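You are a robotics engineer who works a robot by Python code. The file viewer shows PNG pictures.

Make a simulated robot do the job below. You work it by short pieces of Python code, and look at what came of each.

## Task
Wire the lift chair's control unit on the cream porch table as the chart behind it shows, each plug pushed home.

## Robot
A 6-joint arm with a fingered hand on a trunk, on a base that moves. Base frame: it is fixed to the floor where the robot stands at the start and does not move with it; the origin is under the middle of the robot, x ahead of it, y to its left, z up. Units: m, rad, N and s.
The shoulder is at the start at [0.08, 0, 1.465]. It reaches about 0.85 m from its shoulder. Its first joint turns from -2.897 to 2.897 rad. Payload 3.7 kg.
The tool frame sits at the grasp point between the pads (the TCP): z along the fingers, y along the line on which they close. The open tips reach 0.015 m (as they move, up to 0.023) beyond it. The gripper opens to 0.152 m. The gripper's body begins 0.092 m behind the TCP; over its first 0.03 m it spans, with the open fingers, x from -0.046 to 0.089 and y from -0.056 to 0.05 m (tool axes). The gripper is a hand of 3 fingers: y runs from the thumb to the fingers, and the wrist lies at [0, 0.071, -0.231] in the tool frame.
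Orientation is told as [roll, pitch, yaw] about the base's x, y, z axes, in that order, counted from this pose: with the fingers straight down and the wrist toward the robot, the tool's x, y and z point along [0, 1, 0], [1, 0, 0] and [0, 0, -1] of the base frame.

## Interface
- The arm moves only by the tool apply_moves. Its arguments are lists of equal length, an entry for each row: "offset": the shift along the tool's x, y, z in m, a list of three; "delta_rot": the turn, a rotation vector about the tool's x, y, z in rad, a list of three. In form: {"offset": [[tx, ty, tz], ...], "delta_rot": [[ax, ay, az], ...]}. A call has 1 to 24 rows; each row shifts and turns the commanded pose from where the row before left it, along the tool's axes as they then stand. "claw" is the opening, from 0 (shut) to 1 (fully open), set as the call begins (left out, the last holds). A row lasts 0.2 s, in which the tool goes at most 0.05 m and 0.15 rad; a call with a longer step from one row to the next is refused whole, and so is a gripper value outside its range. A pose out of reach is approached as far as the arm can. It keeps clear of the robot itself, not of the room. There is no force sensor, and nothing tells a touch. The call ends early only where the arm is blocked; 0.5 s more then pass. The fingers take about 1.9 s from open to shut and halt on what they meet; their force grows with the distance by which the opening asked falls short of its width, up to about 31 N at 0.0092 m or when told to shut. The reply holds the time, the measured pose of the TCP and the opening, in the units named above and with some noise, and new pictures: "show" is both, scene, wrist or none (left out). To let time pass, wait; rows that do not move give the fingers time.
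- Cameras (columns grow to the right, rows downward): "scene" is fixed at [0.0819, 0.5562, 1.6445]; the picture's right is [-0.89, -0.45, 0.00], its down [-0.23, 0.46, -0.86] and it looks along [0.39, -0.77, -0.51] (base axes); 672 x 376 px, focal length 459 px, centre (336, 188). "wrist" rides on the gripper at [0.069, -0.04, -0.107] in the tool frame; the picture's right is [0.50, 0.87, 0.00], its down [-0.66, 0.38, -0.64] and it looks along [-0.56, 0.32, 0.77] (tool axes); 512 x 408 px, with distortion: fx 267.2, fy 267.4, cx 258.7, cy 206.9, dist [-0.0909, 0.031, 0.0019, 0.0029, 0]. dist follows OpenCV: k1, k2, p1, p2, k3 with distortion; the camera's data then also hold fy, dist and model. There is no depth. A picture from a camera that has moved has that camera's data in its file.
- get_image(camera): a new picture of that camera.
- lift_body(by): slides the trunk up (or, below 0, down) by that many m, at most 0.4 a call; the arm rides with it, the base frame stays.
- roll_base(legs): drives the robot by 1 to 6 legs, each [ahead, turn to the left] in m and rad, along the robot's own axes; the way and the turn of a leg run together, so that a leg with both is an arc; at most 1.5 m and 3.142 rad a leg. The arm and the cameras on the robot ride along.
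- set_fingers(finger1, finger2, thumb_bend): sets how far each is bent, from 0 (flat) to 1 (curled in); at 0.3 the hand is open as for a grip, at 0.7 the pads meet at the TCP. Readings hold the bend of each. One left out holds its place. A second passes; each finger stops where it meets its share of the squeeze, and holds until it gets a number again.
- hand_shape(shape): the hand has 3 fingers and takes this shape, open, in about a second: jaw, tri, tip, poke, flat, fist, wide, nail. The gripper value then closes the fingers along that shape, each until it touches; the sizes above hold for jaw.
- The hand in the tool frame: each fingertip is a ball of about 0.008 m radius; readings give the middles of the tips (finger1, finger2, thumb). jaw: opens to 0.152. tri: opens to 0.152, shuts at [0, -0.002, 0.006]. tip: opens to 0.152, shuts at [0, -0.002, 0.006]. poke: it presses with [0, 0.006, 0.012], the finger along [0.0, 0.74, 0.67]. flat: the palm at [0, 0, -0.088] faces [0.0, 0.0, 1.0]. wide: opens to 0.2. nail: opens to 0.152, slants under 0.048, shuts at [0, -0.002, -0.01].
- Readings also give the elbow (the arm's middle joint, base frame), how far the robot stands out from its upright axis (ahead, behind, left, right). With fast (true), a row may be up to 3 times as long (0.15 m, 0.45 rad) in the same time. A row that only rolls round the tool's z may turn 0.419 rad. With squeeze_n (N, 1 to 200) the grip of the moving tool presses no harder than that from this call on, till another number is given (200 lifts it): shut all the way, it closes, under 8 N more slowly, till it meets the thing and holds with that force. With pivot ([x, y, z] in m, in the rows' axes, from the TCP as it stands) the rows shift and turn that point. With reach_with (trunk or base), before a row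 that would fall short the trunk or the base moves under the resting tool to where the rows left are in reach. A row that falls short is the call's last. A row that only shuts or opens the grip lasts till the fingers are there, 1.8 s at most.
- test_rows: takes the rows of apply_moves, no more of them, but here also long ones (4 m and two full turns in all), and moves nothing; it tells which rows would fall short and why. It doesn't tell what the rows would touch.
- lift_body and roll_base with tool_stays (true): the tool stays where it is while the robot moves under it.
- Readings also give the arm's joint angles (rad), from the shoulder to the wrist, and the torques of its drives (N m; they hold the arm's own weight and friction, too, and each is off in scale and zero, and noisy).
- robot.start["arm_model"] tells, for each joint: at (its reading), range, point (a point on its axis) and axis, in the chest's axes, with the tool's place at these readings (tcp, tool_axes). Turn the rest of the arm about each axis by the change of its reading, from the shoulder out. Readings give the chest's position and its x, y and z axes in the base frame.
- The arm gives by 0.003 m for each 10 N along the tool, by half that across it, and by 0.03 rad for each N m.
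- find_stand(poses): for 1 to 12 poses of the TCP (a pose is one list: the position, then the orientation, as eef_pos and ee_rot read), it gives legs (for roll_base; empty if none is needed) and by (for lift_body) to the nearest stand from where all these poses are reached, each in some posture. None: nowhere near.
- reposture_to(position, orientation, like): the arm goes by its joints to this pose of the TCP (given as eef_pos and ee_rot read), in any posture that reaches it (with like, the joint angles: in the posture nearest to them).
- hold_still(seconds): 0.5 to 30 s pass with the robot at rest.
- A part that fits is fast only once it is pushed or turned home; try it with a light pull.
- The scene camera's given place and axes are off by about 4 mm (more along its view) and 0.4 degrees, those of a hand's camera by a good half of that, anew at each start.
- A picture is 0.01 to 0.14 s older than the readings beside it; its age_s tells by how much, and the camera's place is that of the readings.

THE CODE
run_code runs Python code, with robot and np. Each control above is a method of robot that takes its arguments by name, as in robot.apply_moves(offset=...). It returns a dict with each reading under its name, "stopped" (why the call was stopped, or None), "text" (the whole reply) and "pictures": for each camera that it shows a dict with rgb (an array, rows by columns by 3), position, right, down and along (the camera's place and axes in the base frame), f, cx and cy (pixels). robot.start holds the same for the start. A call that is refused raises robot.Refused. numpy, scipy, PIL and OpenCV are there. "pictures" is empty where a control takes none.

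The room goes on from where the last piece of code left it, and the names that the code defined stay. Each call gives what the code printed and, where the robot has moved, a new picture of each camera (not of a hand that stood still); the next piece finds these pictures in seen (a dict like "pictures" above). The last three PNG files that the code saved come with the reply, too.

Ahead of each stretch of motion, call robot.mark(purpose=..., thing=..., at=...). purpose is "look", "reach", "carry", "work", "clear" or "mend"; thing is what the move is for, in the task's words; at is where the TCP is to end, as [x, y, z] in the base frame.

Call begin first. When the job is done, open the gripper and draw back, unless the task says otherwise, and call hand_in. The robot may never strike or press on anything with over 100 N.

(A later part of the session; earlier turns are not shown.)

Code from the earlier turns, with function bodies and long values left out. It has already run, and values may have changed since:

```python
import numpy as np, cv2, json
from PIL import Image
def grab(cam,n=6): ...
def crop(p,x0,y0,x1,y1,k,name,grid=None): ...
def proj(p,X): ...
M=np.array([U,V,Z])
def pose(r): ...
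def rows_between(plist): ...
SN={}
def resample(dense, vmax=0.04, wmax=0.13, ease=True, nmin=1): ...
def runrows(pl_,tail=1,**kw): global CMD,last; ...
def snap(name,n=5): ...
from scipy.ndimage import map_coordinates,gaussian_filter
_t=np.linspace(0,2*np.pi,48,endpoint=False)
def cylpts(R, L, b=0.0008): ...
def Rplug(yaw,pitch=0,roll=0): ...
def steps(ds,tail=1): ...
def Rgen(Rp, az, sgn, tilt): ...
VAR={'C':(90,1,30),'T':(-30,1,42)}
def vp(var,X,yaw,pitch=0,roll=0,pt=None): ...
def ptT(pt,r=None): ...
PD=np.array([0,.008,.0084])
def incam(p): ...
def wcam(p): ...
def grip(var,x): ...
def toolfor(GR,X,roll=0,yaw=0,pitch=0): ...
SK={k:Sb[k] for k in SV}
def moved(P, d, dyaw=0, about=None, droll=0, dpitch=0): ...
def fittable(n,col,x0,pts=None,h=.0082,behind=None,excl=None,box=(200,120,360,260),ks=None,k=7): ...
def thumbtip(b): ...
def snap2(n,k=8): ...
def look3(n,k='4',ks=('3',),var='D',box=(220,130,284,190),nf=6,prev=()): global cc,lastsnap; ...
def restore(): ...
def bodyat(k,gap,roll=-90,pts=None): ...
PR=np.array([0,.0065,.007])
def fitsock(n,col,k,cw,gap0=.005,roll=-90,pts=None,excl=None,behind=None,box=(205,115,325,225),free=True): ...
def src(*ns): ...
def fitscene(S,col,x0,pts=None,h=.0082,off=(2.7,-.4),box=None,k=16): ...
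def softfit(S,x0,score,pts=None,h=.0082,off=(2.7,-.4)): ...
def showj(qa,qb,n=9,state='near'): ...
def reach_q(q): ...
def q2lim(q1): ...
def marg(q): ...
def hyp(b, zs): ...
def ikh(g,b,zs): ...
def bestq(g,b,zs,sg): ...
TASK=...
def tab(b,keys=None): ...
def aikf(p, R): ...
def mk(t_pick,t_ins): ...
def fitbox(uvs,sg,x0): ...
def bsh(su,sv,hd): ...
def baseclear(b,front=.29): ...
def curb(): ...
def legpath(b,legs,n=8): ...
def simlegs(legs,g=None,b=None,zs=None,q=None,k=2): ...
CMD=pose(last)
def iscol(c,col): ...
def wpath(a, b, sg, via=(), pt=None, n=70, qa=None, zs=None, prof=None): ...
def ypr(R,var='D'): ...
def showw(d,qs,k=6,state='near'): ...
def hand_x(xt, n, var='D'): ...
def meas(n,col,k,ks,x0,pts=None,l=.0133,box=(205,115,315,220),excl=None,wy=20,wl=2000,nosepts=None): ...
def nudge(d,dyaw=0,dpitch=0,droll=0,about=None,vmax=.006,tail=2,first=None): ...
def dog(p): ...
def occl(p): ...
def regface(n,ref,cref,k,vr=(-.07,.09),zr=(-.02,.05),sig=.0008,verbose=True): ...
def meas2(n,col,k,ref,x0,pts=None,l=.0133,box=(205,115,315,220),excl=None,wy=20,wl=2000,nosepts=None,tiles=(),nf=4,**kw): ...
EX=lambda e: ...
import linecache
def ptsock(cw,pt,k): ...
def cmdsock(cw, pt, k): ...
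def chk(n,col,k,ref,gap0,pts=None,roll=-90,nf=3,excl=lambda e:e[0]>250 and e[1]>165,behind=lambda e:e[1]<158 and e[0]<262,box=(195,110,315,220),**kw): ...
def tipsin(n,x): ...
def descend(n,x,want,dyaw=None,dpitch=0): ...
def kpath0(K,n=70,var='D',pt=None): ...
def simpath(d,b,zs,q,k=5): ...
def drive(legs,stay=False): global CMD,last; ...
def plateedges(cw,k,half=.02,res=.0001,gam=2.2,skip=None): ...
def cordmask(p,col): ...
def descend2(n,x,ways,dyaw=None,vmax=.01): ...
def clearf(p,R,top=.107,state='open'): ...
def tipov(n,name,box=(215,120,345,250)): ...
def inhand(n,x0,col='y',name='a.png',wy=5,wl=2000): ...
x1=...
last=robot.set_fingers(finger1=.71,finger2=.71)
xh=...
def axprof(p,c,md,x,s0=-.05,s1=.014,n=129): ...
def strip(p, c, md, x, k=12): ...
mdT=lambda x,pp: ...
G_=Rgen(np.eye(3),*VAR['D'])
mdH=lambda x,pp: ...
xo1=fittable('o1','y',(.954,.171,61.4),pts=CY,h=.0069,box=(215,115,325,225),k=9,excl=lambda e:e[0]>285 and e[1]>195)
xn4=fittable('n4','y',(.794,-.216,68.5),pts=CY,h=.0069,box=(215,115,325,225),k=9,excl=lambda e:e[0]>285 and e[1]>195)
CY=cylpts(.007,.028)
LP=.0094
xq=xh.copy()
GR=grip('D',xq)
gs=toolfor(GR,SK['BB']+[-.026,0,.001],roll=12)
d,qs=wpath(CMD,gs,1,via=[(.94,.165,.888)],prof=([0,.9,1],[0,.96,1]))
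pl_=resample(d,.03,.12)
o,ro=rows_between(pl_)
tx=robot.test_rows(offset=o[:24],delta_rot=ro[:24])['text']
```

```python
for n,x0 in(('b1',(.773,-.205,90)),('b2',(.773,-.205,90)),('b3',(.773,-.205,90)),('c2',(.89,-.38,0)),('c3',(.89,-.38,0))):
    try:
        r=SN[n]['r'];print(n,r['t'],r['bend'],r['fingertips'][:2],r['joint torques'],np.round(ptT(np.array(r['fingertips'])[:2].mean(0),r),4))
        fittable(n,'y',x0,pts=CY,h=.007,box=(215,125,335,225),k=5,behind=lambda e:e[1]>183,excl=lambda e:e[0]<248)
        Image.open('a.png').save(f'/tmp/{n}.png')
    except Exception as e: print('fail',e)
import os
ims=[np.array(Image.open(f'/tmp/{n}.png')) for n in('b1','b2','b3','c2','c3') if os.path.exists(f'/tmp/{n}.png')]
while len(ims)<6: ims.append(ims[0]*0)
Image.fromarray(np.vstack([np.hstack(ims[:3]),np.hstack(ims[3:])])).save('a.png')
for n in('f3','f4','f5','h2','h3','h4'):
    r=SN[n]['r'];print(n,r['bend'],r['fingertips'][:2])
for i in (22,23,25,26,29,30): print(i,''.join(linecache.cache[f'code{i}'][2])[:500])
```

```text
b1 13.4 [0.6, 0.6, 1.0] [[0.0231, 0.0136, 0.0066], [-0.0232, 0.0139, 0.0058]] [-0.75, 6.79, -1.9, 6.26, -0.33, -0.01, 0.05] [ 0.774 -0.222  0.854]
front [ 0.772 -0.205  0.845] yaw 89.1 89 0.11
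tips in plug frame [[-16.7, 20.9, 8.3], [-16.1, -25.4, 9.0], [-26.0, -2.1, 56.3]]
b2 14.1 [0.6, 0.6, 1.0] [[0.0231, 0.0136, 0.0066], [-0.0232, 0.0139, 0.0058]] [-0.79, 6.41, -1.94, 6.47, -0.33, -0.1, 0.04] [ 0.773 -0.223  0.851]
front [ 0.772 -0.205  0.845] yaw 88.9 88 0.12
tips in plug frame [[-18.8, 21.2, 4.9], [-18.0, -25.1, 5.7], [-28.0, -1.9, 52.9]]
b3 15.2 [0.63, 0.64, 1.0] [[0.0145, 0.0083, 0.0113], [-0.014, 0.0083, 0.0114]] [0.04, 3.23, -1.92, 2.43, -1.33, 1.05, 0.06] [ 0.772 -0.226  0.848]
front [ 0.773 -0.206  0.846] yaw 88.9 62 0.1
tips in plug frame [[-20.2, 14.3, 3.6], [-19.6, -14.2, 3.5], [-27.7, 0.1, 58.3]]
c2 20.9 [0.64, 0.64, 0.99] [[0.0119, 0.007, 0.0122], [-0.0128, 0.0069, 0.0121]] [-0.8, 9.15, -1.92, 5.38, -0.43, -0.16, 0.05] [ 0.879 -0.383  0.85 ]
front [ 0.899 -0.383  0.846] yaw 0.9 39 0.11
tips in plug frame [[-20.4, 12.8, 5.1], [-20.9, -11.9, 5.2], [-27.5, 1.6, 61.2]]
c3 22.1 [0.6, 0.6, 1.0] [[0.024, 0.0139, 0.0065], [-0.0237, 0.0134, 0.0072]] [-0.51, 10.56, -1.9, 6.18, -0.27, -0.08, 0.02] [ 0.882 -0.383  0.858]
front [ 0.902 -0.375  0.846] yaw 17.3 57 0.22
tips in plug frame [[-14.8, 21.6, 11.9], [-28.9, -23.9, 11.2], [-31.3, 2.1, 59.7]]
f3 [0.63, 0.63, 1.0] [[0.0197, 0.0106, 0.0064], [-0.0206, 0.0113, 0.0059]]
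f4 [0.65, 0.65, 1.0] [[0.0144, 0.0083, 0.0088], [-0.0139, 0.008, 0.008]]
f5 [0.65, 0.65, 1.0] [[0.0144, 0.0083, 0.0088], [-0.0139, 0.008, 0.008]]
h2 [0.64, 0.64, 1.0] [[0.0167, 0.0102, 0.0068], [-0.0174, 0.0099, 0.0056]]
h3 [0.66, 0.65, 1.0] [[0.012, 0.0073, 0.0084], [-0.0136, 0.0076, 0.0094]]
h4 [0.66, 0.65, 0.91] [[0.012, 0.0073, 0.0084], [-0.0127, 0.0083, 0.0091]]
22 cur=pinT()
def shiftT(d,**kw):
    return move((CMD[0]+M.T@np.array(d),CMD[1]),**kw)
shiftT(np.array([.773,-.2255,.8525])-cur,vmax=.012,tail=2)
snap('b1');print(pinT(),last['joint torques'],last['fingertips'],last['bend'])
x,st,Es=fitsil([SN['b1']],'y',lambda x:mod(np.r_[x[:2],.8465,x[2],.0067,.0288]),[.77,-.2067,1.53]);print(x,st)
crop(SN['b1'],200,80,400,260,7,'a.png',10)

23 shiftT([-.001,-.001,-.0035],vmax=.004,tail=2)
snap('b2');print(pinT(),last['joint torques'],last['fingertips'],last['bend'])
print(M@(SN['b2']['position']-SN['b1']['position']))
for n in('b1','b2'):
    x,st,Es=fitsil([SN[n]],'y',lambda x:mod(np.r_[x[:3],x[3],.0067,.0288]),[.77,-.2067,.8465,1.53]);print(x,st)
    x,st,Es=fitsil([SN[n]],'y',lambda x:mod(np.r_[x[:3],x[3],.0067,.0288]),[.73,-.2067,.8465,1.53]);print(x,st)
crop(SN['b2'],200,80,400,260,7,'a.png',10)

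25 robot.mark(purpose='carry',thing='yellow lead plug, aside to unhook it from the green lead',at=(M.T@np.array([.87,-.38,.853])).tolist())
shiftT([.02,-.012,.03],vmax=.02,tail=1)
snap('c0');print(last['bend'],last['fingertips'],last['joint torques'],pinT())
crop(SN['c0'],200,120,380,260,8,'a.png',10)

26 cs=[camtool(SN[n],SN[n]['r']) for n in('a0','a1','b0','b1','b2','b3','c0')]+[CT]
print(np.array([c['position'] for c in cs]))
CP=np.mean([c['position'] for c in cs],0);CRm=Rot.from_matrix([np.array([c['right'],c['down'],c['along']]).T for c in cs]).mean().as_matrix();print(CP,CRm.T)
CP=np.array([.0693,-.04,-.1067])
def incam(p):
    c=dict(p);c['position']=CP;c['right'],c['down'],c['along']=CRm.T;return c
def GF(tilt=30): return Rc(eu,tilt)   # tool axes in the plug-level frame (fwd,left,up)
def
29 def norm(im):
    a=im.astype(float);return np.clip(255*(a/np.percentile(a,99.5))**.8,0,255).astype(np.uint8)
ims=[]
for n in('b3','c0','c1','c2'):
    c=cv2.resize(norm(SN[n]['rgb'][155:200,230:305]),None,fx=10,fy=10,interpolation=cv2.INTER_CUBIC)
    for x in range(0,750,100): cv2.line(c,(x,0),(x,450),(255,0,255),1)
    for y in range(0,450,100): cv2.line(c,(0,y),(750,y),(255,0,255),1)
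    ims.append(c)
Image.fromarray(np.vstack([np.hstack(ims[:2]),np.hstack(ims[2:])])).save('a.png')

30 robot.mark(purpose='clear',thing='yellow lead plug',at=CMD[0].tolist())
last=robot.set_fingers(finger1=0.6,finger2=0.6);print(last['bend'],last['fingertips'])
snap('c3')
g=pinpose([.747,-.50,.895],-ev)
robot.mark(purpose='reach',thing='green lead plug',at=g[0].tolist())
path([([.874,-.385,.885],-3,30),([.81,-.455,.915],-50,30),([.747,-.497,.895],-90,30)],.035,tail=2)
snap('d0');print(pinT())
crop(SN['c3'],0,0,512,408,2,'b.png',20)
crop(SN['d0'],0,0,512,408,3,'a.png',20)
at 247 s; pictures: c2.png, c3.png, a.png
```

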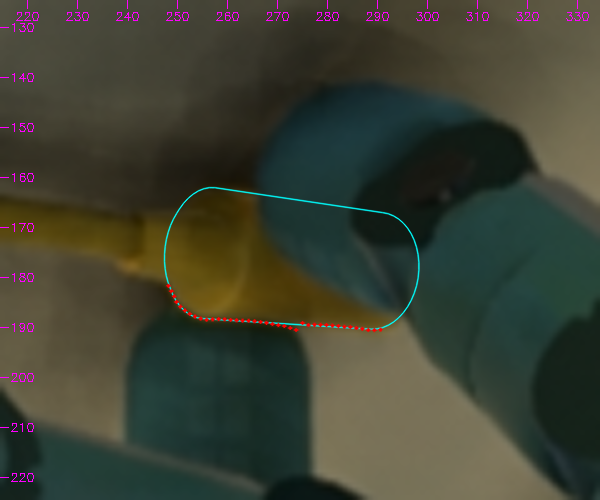

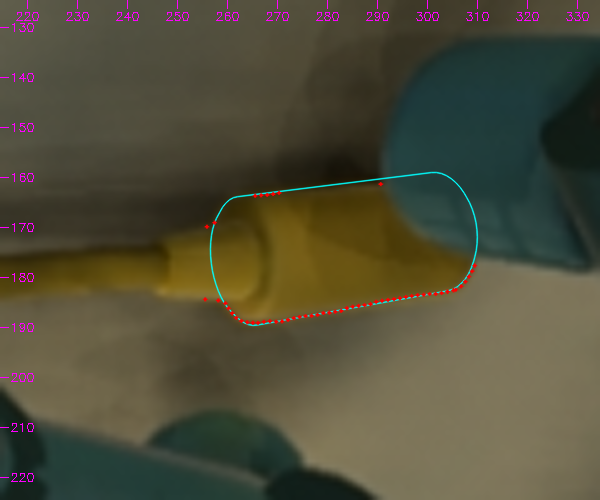

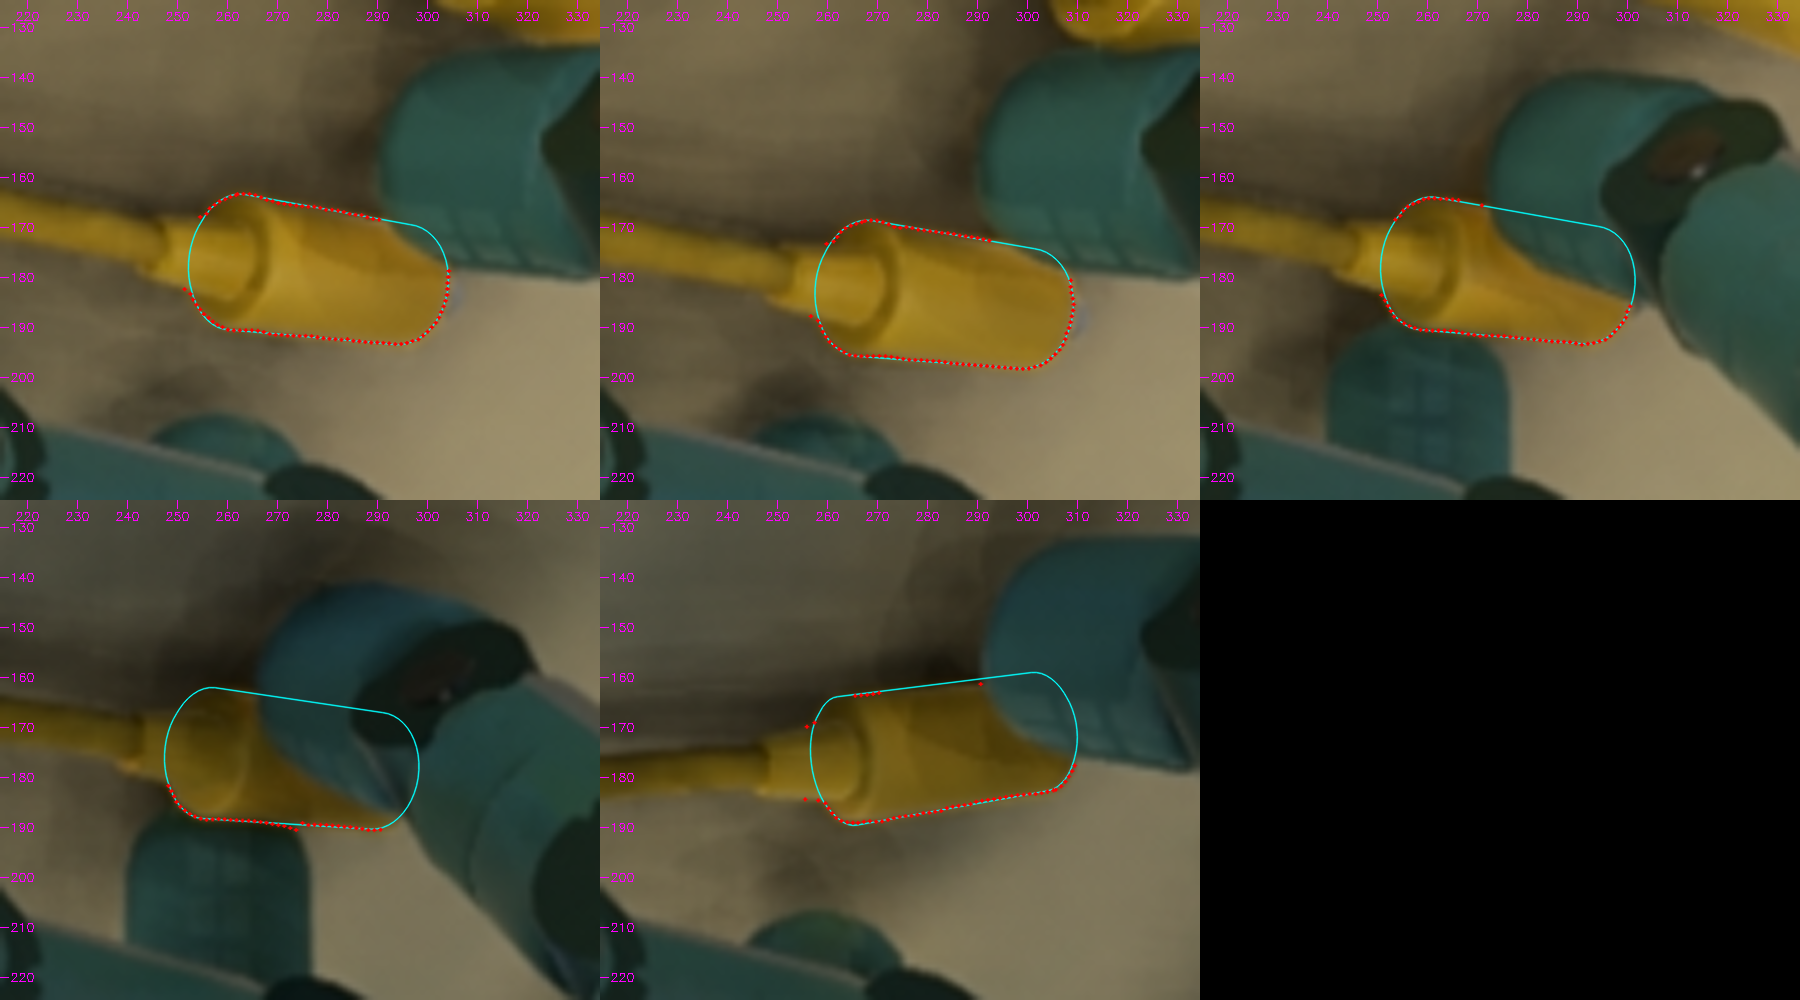

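```python
S=grab('scene',6);crop(S,130,160,420,320,4,'b.png',20)
cS=dict(S);cS['cx']+=2.7;cS['cy']-=.4
zs=last['chest position'][2];bC=curb()
ga=vp('D',(.90,.13,.99),0,0,5,PD)
for key in((.83,-.19,.95,-72,0,0),(.83,-.19,.98,-72,0,0)):
    gb=vp('D',key[:3],*key[3:],pt=PD);qb=bestq(gb,bC,zs,-1);print(qb)
    qa=bestq(ga,bC,zs,1)[1];print(qa);showj(qa,qb[1],13)
for yw in(55,62,70): print(yw,bestq(vp('D',(.94,.16,.85),yw,0,0,PD),bC,zs,1))
print(bestq(vp('D',(.97,.0085,.893),0,0,0,PD),bC,zs,-1),bestq(vp('D',(.97,.179,.893),0,0,0,PD),bC,zs,-1))
```

```text
(np.float64(0.27846548498344403), array([ 1.045,  0.389,  0.   ,  1.678, -1.417, -1.729, -2.047]))
[0.712 0.453 0.    1.731 2.335 1.054 0.737]
[0.9  0.13 0.99] wrist [0.703 0.117 1.139] {'f': 142, 'b': 208, 'c': 250, 'w': 234}
[0.943 0.064 1.065] wrist [0.711 0.108 1.136] {'f': 204, 'b': 245, 'c': 330, 'w': 253}
[0.952 0.023 1.158] wrist [0.718 0.099 1.133] {'f': 270, 'b': 284, 'c': 395, 'w': 250}
[0.932 0.024 1.246] wrist [0.724 0.089 1.129] {'f': 326, 'b': 313, 'c': 423, 'w': 246}
[0.9   0.067 1.306] wrist [0.73  0.079 1.126] {'f': 360, 'b': 331, 'c': 407, 'w': 243}
[0.875 0.137 1.316] wrist [0.736 0.07  1.123] {'f': 362, 'b': 326, 'c': 351, 'w': 240}
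[0.871 0.204 1.273] wrist [0.742 0.06  1.119] {'f': 319, 'b': 289, 'c': 273, 'w': 236}
[0.892 0.236 1.188] wrist [0.747 0.049 1.116] {'f': 267, 'b': 249, 'c': 197, 'w': 233}
[0.925 0.214 1.087] wrist [0.752 0.039 1.113] {'f': 204, 'b': 208, 'c': 143, 'w': 208}
[0.95  0.135 0.998] wrist [0.757 0.029 1.11 ] {'f': 128, 'b': 163, 'c': 123, 'w': 186}
[0.947 0.019 0.943] wrist [0.761 0.018 1.106] {'f': 82, 'b': 143, 'c': 136, 'w': 177}
[ 0.906 -0.1    0.93 ] wrist [0.766 0.008 1.103] {'f': 78, 'b': 149, 'c': 172, 'w': 182}
[ 0.83 -0.19  0.95] wrist [ 0.769 -0.003  1.1  ] {'f': 103, 'b': 171, 'c': 217, 'w': 195}
(np.float64(0.26396255738384977), array([ 1.045,  0.424,  0.   ,  1.742, -1.433, -1.743, -2.147]))
[0.712 0.453 0.    1.731 2.335 1.054 0.737]
[0.9  0.13 0.99] wrist [0.703 0.117 1.139] {'f': 142, 'b': 208, 'c': 250, 'w': 234}
[0.943 0.063 1.069] wrist [0.711 0.108 1.138] {'f': 208, 'b': 248, 'c': 334, 'w': 255}
[0.95  0.022 1.167] wrist [0.717 0.098 1.138] {'f': 279, 'b': 292, 'c': 402, 'w': 255}
[0.927 0.022 1.26 ] wrist [0.724 0.089 1.137] {'f': 338, 'b': 323, 'c': 433, 'w': 254}
[0.891 0.066 1.323] wrist [0.73  0.079 1.136] {'f': 375, 'b': 345, 'c': 419, 'w': 253}
[0.864 0.137 1.335] wrist [0.736 0.069 1.135] {'f': 380, 'b': 343, 'c': 365, 'w': 252}
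[0.862 0.205 1.294] wrist [0.742 0.059 1.134] {'f': 341, 'b': 310, 'c': 291, 'w': 251}
[0.886 0.238 1.211] wrist [0.747 0.049 1.134] {'f': 293, 'b': 274, 'c': 219, 'w': 251}
[0.925 0.214 1.113] wrist [0.752 0.039 1.133] {'f': 227, 'b': 232, 'c': 170, 'w': 234}
[0.955 0.133 1.027] wrist [0.757 0.029 1.132] {'f': 156, 'b': 190, 'c': 154, 'w': 214}
[0.953 0.016 0.976] wrist [0.761 0.018 1.131] {'f': 113, 'b': 173, 'c': 169, 'w': 208}
[ 0.91  -0.103  0.963] wrist [0.765 0.008 1.131] {'f': 111, 'b': 180, 'c': 205, 'w': 213}
[ 0.83 -0.19  0.98] wrist [ 0.769 -0.003  1.13 ] {'f': 133, 'b': 201, 'c': 247, 'w': 225}
55 (np.float64(0.30407793273318884), array([ 1.088,  0.525,  0.   ,  1.06 , -1.939,  0.656, -1.265]))
62 (np.float64(0.16646026074465947), array([ 1.127,  0.59 ,  0.   ,  0.943, -1.829,  0.793, -1.414]))
70 (np.float64(0.014381916700364705), array([ 1.163,  0.694,  0.   ,  0.745, -1.735,  0.946, -1.582]))
(np.float64(0.5493321390155295), array([ 1.023,  0.369,  0.   ,  1.485, -0.705, -0.635, -2.453])) (np.float64(0.6055578834445816), array([ 0.71 ,  0.697,  0.   ,  0.906, -1.225, -0.752, -1.849]))
at 247 s; pictures: b.png
```

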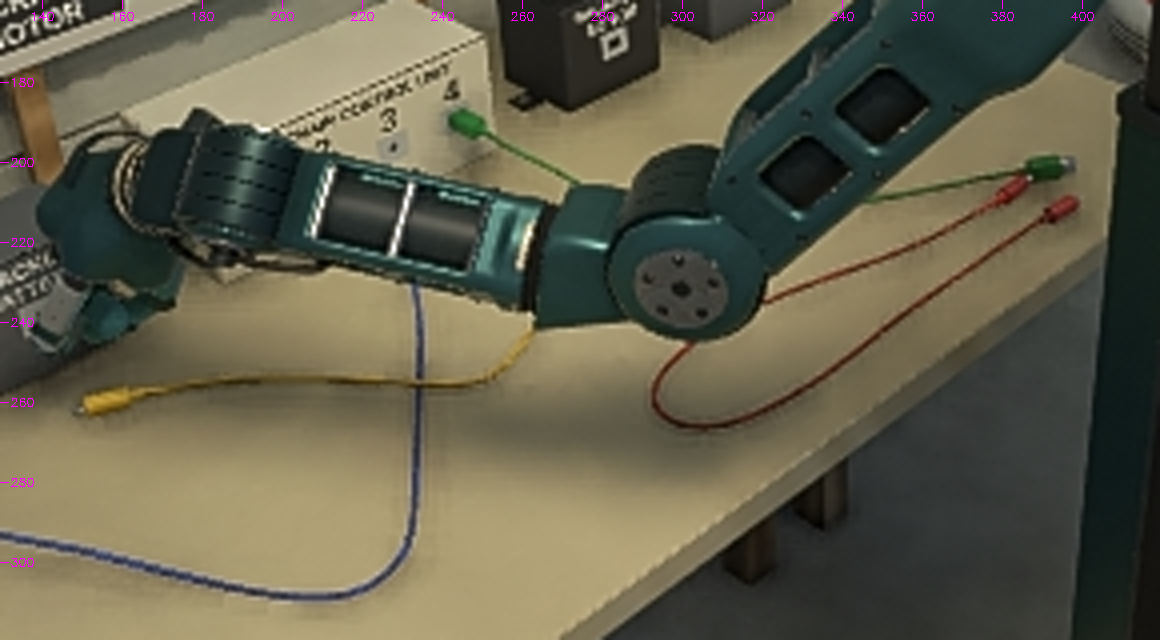

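```python
r=src('fittable','softfit','cordmask','hand_x','fit2','inhand','strip','meas','meas2','chk','ptsock','cmdsock','grip','toolfor','report','facetile','tipsin','descend','descend2','resample','smooth','lift','drive','curb','legpath','baseclear','tab','locate','hobs','regface','overlay','topT','onz','proj','projT','wcam','incam','enh','ptool','Rgen','Rplug','handballs','hyp')
print(r)
print(VAR,PD,PR,TASK if 'TASK' in globals() else None)
s=grab('scene');Image.fromarray(cv2.resize(s['rgb'],None,fx=2,fy=2,interpolation=cv2.INTER_CUBIC)).save('s.png')
w=snap('p0');Image.fromarray(cv2.resize(w['rgb'],None,fx=2,fy=2,interpolation=cv2.INTER_CUBIC)).save('w.png')
```

```text
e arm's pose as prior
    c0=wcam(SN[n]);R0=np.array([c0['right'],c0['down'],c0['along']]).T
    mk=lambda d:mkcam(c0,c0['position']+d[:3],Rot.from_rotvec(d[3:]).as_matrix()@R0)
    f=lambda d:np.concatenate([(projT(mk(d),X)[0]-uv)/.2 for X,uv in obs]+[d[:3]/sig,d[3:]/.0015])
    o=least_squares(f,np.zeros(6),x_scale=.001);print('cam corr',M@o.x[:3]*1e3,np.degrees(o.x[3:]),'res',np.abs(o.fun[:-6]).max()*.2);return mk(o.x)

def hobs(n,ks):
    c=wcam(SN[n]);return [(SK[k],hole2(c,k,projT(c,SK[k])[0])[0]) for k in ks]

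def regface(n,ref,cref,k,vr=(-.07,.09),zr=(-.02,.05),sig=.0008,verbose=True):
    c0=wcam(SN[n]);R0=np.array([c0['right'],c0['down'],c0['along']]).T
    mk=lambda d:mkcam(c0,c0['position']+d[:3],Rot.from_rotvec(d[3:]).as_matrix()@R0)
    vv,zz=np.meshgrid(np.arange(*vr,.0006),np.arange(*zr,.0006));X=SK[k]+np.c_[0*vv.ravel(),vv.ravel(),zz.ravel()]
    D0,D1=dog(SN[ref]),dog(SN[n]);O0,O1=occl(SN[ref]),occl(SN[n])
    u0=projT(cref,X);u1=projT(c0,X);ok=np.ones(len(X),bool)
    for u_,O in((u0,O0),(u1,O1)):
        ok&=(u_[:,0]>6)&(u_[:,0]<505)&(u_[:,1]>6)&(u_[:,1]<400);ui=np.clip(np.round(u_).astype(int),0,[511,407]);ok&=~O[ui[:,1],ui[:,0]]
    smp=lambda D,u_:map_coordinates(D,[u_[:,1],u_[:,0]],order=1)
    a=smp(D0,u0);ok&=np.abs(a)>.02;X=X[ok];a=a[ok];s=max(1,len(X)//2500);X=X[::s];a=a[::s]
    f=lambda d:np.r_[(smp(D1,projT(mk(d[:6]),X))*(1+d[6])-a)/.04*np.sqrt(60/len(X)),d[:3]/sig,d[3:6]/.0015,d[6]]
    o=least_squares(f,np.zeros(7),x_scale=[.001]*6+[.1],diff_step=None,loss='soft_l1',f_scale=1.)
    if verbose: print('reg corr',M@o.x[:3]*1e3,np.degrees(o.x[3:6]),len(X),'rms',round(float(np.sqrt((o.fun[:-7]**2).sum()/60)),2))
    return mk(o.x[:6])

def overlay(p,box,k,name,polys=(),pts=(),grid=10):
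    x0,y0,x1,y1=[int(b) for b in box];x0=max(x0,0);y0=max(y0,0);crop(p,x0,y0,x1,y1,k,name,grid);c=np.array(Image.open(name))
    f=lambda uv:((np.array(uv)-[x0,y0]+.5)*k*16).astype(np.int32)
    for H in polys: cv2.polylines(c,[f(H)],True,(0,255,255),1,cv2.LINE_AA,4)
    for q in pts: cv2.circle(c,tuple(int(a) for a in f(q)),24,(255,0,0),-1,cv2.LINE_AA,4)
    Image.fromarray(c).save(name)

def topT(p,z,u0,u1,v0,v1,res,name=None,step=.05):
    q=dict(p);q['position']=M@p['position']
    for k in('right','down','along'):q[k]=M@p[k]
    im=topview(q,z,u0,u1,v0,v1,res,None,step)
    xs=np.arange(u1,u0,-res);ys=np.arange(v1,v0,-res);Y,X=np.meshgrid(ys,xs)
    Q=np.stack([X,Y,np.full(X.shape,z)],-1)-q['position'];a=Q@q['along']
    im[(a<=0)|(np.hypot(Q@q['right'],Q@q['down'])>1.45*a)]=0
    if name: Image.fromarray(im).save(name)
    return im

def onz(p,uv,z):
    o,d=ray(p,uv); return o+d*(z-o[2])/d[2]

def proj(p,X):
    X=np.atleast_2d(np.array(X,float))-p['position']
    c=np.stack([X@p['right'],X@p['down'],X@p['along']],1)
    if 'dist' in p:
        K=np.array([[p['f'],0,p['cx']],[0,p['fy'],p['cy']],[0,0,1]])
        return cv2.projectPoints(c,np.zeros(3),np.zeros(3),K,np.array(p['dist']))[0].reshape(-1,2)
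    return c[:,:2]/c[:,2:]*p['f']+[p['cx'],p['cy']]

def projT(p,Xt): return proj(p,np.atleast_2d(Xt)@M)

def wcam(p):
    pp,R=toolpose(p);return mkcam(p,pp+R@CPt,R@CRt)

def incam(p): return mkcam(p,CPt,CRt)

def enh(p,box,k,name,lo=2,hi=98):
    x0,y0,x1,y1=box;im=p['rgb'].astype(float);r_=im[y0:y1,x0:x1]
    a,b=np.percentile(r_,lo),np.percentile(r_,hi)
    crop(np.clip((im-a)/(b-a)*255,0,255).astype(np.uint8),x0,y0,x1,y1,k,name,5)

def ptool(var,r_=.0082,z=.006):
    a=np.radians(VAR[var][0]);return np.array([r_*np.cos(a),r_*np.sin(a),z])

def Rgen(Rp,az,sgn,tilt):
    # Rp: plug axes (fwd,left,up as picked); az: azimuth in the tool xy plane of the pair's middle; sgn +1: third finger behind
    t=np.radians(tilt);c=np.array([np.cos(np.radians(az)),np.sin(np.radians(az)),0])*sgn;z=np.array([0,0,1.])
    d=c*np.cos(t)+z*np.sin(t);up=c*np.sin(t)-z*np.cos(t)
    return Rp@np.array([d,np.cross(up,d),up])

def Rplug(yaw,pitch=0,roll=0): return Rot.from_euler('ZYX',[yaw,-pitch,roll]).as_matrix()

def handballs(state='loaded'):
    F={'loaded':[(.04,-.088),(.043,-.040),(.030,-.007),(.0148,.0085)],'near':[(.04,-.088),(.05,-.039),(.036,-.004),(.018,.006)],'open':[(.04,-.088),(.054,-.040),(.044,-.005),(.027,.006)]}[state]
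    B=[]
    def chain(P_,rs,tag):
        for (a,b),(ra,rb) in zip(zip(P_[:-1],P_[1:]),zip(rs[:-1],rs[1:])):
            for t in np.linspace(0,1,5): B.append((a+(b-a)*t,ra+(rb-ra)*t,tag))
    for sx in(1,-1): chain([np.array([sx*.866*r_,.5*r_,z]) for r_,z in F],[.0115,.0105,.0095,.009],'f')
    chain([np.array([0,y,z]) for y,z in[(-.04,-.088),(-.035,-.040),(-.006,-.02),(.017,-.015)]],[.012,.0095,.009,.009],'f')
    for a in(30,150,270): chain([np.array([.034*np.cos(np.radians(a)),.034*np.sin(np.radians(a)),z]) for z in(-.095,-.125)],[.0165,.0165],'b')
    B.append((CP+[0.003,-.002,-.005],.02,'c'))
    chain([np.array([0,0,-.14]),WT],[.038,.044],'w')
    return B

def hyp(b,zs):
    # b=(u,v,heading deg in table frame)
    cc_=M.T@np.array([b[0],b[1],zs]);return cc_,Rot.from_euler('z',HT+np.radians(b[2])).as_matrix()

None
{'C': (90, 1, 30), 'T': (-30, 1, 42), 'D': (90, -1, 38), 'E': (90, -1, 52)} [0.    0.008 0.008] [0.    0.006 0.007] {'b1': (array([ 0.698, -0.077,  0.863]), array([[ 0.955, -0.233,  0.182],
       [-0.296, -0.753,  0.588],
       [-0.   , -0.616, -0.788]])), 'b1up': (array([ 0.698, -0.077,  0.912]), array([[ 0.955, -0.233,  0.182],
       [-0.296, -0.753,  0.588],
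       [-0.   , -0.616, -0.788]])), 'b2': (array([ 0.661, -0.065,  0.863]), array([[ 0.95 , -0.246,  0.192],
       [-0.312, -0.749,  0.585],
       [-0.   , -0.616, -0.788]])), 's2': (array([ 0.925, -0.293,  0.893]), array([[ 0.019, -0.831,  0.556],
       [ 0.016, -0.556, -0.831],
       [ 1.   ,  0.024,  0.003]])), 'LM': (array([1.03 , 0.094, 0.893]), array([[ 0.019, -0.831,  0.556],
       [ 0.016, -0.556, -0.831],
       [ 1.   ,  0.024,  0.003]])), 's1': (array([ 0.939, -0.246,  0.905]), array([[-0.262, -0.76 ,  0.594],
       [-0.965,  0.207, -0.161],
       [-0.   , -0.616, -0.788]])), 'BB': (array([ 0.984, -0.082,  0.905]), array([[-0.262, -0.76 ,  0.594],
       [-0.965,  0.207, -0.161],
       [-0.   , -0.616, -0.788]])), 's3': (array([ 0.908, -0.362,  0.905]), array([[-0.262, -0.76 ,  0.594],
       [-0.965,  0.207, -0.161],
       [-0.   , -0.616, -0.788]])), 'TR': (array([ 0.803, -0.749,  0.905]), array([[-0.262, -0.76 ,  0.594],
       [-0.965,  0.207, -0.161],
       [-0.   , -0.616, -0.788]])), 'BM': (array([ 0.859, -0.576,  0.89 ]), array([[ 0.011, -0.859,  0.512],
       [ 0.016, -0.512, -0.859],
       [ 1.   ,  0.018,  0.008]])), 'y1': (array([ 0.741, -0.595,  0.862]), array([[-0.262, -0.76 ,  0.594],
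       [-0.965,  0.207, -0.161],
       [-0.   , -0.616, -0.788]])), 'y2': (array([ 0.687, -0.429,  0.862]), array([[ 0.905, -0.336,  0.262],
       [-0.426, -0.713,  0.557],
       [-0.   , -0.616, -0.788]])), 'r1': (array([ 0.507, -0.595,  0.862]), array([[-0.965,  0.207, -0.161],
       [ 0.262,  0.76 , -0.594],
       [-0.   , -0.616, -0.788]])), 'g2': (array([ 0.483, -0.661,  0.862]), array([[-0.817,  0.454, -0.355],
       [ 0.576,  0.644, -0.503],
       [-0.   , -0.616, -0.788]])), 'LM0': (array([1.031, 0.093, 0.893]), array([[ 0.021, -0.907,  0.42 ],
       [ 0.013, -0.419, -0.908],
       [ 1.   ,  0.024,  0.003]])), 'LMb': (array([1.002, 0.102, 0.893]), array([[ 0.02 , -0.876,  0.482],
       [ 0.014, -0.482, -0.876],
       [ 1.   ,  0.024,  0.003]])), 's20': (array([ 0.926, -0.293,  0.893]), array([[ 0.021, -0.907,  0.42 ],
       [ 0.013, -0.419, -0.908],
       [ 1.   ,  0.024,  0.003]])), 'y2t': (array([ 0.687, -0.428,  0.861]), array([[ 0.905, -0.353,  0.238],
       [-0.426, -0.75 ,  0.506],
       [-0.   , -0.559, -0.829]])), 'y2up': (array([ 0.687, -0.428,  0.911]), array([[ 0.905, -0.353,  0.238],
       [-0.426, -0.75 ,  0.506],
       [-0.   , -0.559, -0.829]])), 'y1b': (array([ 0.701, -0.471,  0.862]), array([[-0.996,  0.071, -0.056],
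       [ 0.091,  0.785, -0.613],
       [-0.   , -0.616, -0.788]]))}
at 247 s; pictures: s.png, w.png
```

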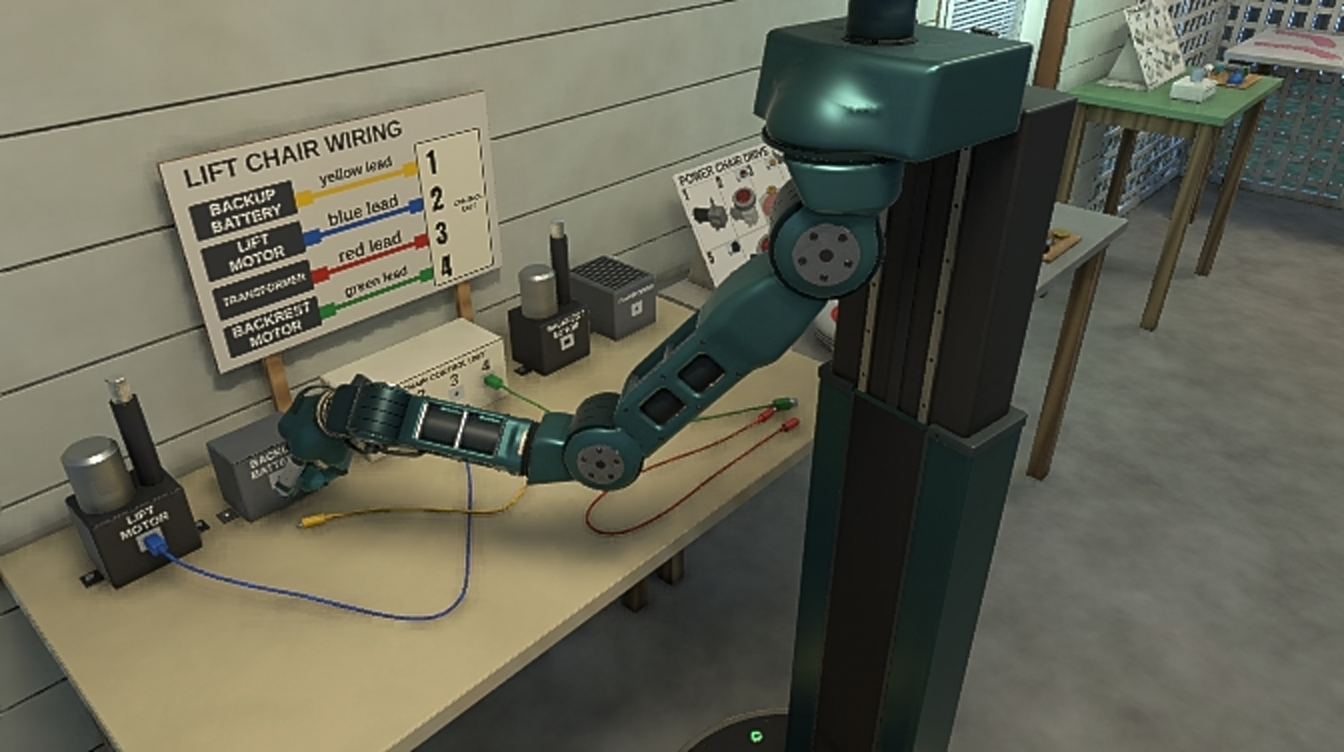

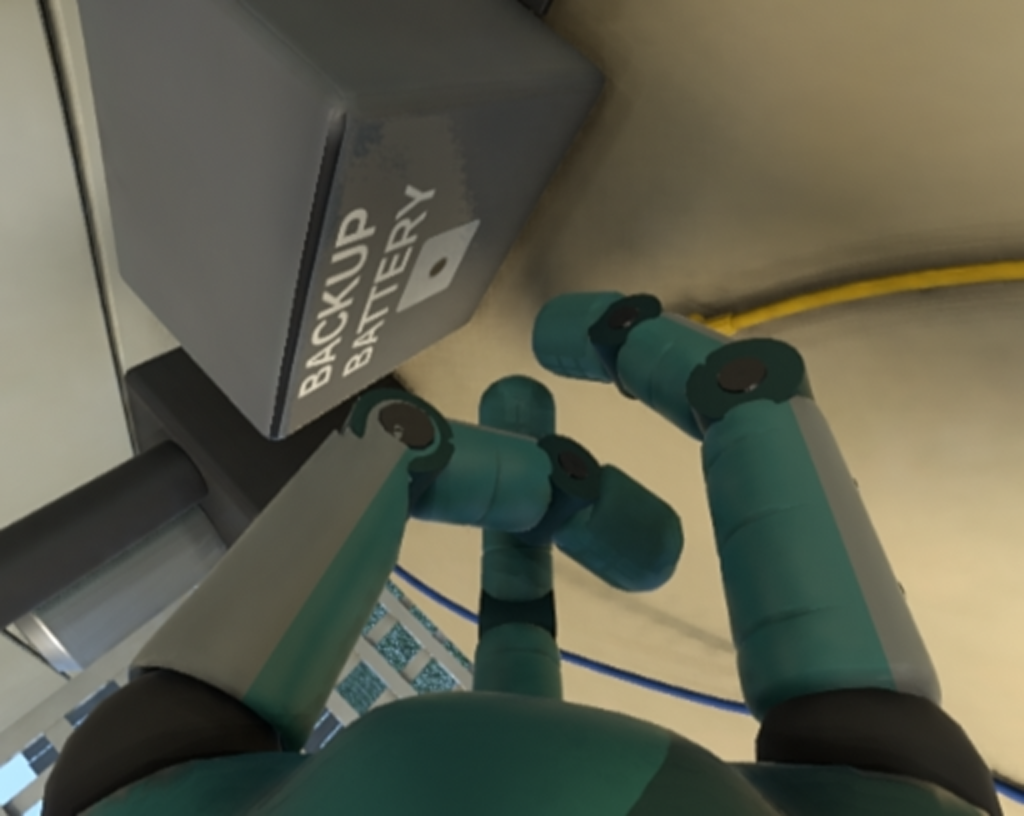

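```python
for n,p in SN.items():
    r=p['r']
    if r['t']>95:
        pp,R=pose(r);tp=np.array(r['fingertips'])
        print(n,r['t'],np.round(M@(pp+R@PD),3),ypr(R),r.get('bend'),np.round(tp[:2].ravel()*1e3,1),'gap',round(np.linalg.norm(tp[0]-tp[1])*1e3,1))
```

```text
Traceback (most recent call last):
  File "code218", line 2, in <module>
    r=p['r']
      ~^^^^^
KeyError: 'r'
at 247 s; pictures: none, as the robot has not moved
```

```python
for n,p in SN.items():
    r=p.get('r')
    if r and r['t']>150:
        pp,R=pose(r);tp=np.array(r['fingertips'])
        print(n,r['t'],np.round(M@(pp+R@PD),3),ypr(R),r.get('bend'),np.round(tp[:2].ravel()*1e3,1),'gap',round(np.linalg.norm(tp[0]-tp[1])*1e3,1))
```

```text
k0 160.4 [0.693 0.104 0.878] [87.9 -0.4 -0.1] [0.62, 0.62, 1.0] [ 20.4  11.3   6.9 -19.9  12.1   5.5] gap 40.3
k1 163.2 [0.693 0.109 0.852] [84.   4.1 -0. ] [0.62, 0.62, 0.99] [ 20.4  11.3   6.9 -19.9  12.1   5.5] gap 40.3
k2 164.8 [0.692 0.11  0.852] [84.1  4.1  0. ] [0.66, 0.66, 1.0] [ 12.4   7.4   7.9 -12.8   6.9   8. ] gap 25.2
k3 169.5 [ 0.958 -0.047  0.892] [  4.   -1.1 -91. ] [0.66, 0.66, 1.0] [ 12.4   7.4   7.9 -12.    7.1   7.9] gap 24.4
k4 170.7 [ 0.97 -0.05  0.89] [  4.3  -0.4 -91.1] [0.66, 0.66, 1.0] [ 12.4   7.4   7.9 -12.    7.1   7.9] gap 24.4
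k5 171.5 [ 0.973 -0.049  0.891] [  4.3  -0.5 -91.1] [0.66, 0.66, 1.0] [ 12.4   7.4   7.9 -12.    7.1   7.9] gap 24.4
k6 172.7 [ 0.981 -0.049  0.89 ] [  4.1  -0.3 -91.2] [0.66, 0.66, 1.0] [ 12.4   7.4   7.9 -12.    7.1   7.9] gap 24.4
k7 176.1 [ 0.964 -0.053  0.893] [  4.3  -0.5 -91. ] [0.64, 0.62, 1.0] [ 15.8   8.7   8.5 -18.9  11.3   8.5] gap 34.8
k8 177.9 [ 0.961 -0.055  0.889] [  4.3  -0.3 -91.1] [0.72, 0.67, 1.0] [  5.4   3.9   2.6 -12.2   6.9   8.4] gap 18.8
k9 179.2 [ 0.967 -0.053  0.892] [  3.9  -0.1 -91.2] [0.72, 0.67, 1.0] [  5.4   3.9   2.6 -11.8   5.4   8.9] gap 18.4
k10 180.4 [ 0.966 -0.053  0.893] [  4.5  -0.5 -91.1] [0.72, 0.66, 1.0] [  5.    3.3   3.6 -11.5   6.8   8.9] gap 17.7
m0 188.1 [0.648 0.107 0.876] [85.   9.1 -0.2] [0.62, 0.62, 0.99] [ 20.4  12.1   6.  -20.2  11.4   7. ] gap 40.6
m1 189.2 [0.648 0.115 0.852] [83.6  9.  -0. ] [0.62, 0.62, 1.0] [ 20.4  12.1   6.  -20.2  11.4   7. ] gap 40.6
m2 190.2 [0.649 0.115 0.852] [83.5  9.   0. ] [0.66, 0.66, 1.0] [ 12.7   7.2   7.6 -11.9   7.2   8.7] gap 24.6
m3 198.1 [0.956 0.355 0.945] [  9.4  -0.5 -90.9] [0.65, 0.66, 1.0] [ 12.6   7.9   9.2 -11.9   7.2   8.7] gap 24.5
m4 199.2 [0.956 0.355 0.893] [  9.4  -0.6 -90.6] [0.65, 0.66, 1.0] [ 12.6   7.9   9.2 -11.9   7.2   8.7] gap 24.5
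m5 200.6 [0.968 0.353 0.889] [  9.   -0.9 -90.9] [0.65, 0.66, 0.99] [ 12.6   7.9   9.2 -11.9   7.2   8.7] gap 24.5
m6 201.4 [0.972 0.354 0.891] [  9.   -0.9 -90.9] [0.65, 0.66, 0.99] [ 12.6   7.9   9.2 -11.9   7.2   8.7] gap 24.5
m7 202.6 [0.978 0.353 0.89 ] [  8.8  -1.  -90.8] [0.66, 0.66, 1.0] [ 13.    6.7   8.8 -11.9   7.2   8.7] gap 24.9
m8 205.3 [0.96  0.346 0.892] [  9.   -0.5 -90.9] [0.64, 0.66, 1.0] [ 17.4   9.7   7.7 -13.8   8.    5.9] gap 31.3
m9 206.5 [0.959 0.347 0.892] [  9.   -0.3 -90.9] [0.72, 0.68, 1.0] [  4.6   2.7   4.  -11.3   6.1   6.1] gap 16.4
m10 208.1 [0.969 0.348 0.893] [  8.7  -0.1 -91.1] [0.72, 0.68, 1.0] [  6.1   2.2   1.6 -11.3   6.1   6.1] gap 18.4
m11 209.2 [0.967 0.348 0.893] [  9.   -0.4 -91.1] [0.72, 0.68, 1.0] [  5.3   3.2   2.5 -11.3   6.1   6.1] gap 17.2
n0 216.6 [0.834 0.094 0.937] [60.  -4.3  0.1] [0.62, 0.65, 0.99] [ 20.1  11.9   6.5 -16.1   9.2   7. ] gap 36.3
n1 219.8 [ 0.786 -0.237  0.937] [59.8 -4.1  0. ] [0.63, 0.63, 1.0] [ 18.5  10.8   5.4 -18.7  10.8   7.7] gap 37.3
n2 221.2 [ 0.791 -0.24   0.868] [73.9  1.2  0. ] [0.63, 0.63, 1.0] [ 18.5  10.8   5.4 -18.7  10.8   7.7] gap 37.3
n3 222.4 [ 0.789 -0.228  0.851] [71.8  1.1 -0.2] [0.64, 0.63, 1.0] [ 18.3   9.6   5.  -18.7  10.8   7.7] gap 37.1
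n4 223.8 [ 0.786 -0.231  0.851] [71.7  1.  -0. ] [0.63, 0.63, 1.0] [ 18.9  10.2   6.1 -18.7  10.8   7.7] gap 37.6
n5 225.5 [ 0.787 -0.232  0.85 ] [71.6  1.  -0. ] [0.66, 0.65, 1.0] [ 11.1   5.3   9.7 -13.5   8.2   7.7] gap 24.9
n6 226.8 [ 0.792 -0.221  0.875] [68.6  1.2 -0.1] [0.67, 0.64, 1.0] [ 10.8   6.1   9.6 -14.9   9.3   8.9] gap 25.9
n7 231.2 [0.953 0.172 0.893] [-3.7  3.2 16. ] [0.71, 0.69, 1.0] [ 5.3  2.8  6.4 -9.3  4.8  6.2] gap 14.7
o0 236.5 [0.944 0.148 0.87 ] [62.3  0.1  0.3] [0.62, 0.62, 1.0] [ 20.4  12.2   5.8 -19.8  11.6   6.2] gap 40.2
o1 238.0 [0.945 0.156 0.851] [61.5  0.  -0.3] [0.63, 0.63, 1.0] [ 19.2  11.2   6.5 -20.6  11.4   5.9] gap 39.8
o2 238.9 [0.946 0.156 0.851] [61.3  0.2 -0.4] [0.65, 0.65, 1.0] [ 13.9   8.6   8.5 -14.4   8.6   8.1] gap 28.3
o3 240.1 [0.943 0.156 0.866] [61.4 -0.1 -0.1] [0.65, 0.65, 0.99] [ 12.5   8.7  10.3 -14.3   8.4   9.9] gap 26.8
o4 241.3 [0.944 0.153 0.852] [61.3  0.  -0.2] [0.65, 0.64, 1.0] [ 12.1   6.8  11.2 -13.    7.9  11. ] gap 25.1
o5 242.9 [0.945 0.154 0.85 ] [61.3  0.  -0.3] [0.65, 0.65, 0.99] [ 12.9   7.8   9.  -13.9   6.9   9.7] gap 26.8
o6 244.0 [0.945 0.154 0.867] [61.3 -0.1 -0.1] [0.66, 0.66, 1.0] [ 12.    8.5   8.3 -12.9   7.9   7.9] gap 24.9
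o7 247.0 [0.96  0.176 0.895] [ 4.9 -6.5 12.6] [0.67, 0.67, 1.0] [ 12.1   7.1   7.3 -12.2   6.9   7.1] gap 24.3
p0 247.0 [0.96  0.176 0.895] [ 4.9 -6.5 12.6] [0.67, 0.67, 1.0] [ 12.1   7.1   7.3 -12.2   6.9   7.1] gap 24.3
at 247 s; pictures: none, as the robot has not moved
```

```python
import linecache,re
ks=sorted([k for k in linecache.cache if re.fullmatch(r'code\d+',k)],key=lambda k:int(k[4:]))
print(len(ks))
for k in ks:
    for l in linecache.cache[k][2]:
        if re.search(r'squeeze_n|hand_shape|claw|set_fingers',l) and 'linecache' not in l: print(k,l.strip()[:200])
```

```text
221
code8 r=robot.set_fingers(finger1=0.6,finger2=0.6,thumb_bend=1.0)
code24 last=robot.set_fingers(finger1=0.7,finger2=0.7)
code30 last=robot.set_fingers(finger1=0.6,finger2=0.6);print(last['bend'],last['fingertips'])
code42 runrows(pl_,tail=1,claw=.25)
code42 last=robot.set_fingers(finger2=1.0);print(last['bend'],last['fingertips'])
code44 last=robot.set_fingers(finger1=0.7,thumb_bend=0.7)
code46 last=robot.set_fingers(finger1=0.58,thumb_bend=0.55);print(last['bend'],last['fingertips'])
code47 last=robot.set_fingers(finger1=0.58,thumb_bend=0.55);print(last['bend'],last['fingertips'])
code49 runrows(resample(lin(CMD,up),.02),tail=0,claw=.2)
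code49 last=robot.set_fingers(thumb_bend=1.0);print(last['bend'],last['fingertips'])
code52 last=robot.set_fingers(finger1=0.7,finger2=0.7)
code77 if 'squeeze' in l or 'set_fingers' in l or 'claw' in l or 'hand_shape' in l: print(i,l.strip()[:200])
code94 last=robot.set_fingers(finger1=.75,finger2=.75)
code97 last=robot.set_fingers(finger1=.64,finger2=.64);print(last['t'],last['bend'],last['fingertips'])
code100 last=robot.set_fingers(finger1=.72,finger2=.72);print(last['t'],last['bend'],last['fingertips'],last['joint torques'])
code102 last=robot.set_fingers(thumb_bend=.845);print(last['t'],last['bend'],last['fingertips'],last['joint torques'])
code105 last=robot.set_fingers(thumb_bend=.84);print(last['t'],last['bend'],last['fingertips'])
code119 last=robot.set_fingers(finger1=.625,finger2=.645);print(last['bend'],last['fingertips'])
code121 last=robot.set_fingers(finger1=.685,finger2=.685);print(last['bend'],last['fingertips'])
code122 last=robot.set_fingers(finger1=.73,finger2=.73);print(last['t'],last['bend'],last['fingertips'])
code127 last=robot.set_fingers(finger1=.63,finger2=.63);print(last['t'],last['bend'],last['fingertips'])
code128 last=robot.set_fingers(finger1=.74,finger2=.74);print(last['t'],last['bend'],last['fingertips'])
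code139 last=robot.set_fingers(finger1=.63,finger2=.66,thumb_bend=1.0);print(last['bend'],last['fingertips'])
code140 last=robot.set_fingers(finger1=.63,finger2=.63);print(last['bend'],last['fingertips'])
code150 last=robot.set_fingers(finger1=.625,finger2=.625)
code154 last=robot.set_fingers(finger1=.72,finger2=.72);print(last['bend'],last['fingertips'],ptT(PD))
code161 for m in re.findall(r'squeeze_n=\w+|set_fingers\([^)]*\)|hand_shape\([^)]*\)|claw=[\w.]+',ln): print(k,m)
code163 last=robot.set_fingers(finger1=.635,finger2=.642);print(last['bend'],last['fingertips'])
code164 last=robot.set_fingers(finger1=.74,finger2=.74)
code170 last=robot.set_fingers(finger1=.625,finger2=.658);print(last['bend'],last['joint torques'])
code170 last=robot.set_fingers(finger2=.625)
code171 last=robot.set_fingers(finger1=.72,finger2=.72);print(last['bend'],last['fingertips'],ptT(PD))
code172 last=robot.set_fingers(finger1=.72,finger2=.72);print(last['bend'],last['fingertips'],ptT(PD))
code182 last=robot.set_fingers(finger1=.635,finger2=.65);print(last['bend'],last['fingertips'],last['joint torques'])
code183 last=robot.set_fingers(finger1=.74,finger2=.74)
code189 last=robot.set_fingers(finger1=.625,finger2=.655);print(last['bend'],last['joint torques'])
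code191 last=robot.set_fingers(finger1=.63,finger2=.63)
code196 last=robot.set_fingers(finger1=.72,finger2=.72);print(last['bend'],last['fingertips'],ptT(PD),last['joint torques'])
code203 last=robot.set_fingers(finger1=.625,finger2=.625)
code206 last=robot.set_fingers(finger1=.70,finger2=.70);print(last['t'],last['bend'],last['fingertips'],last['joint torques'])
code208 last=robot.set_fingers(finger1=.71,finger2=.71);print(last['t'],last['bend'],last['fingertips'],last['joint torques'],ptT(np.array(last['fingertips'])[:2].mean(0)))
at 247 s; pictures: none, as the robot has not moved
```

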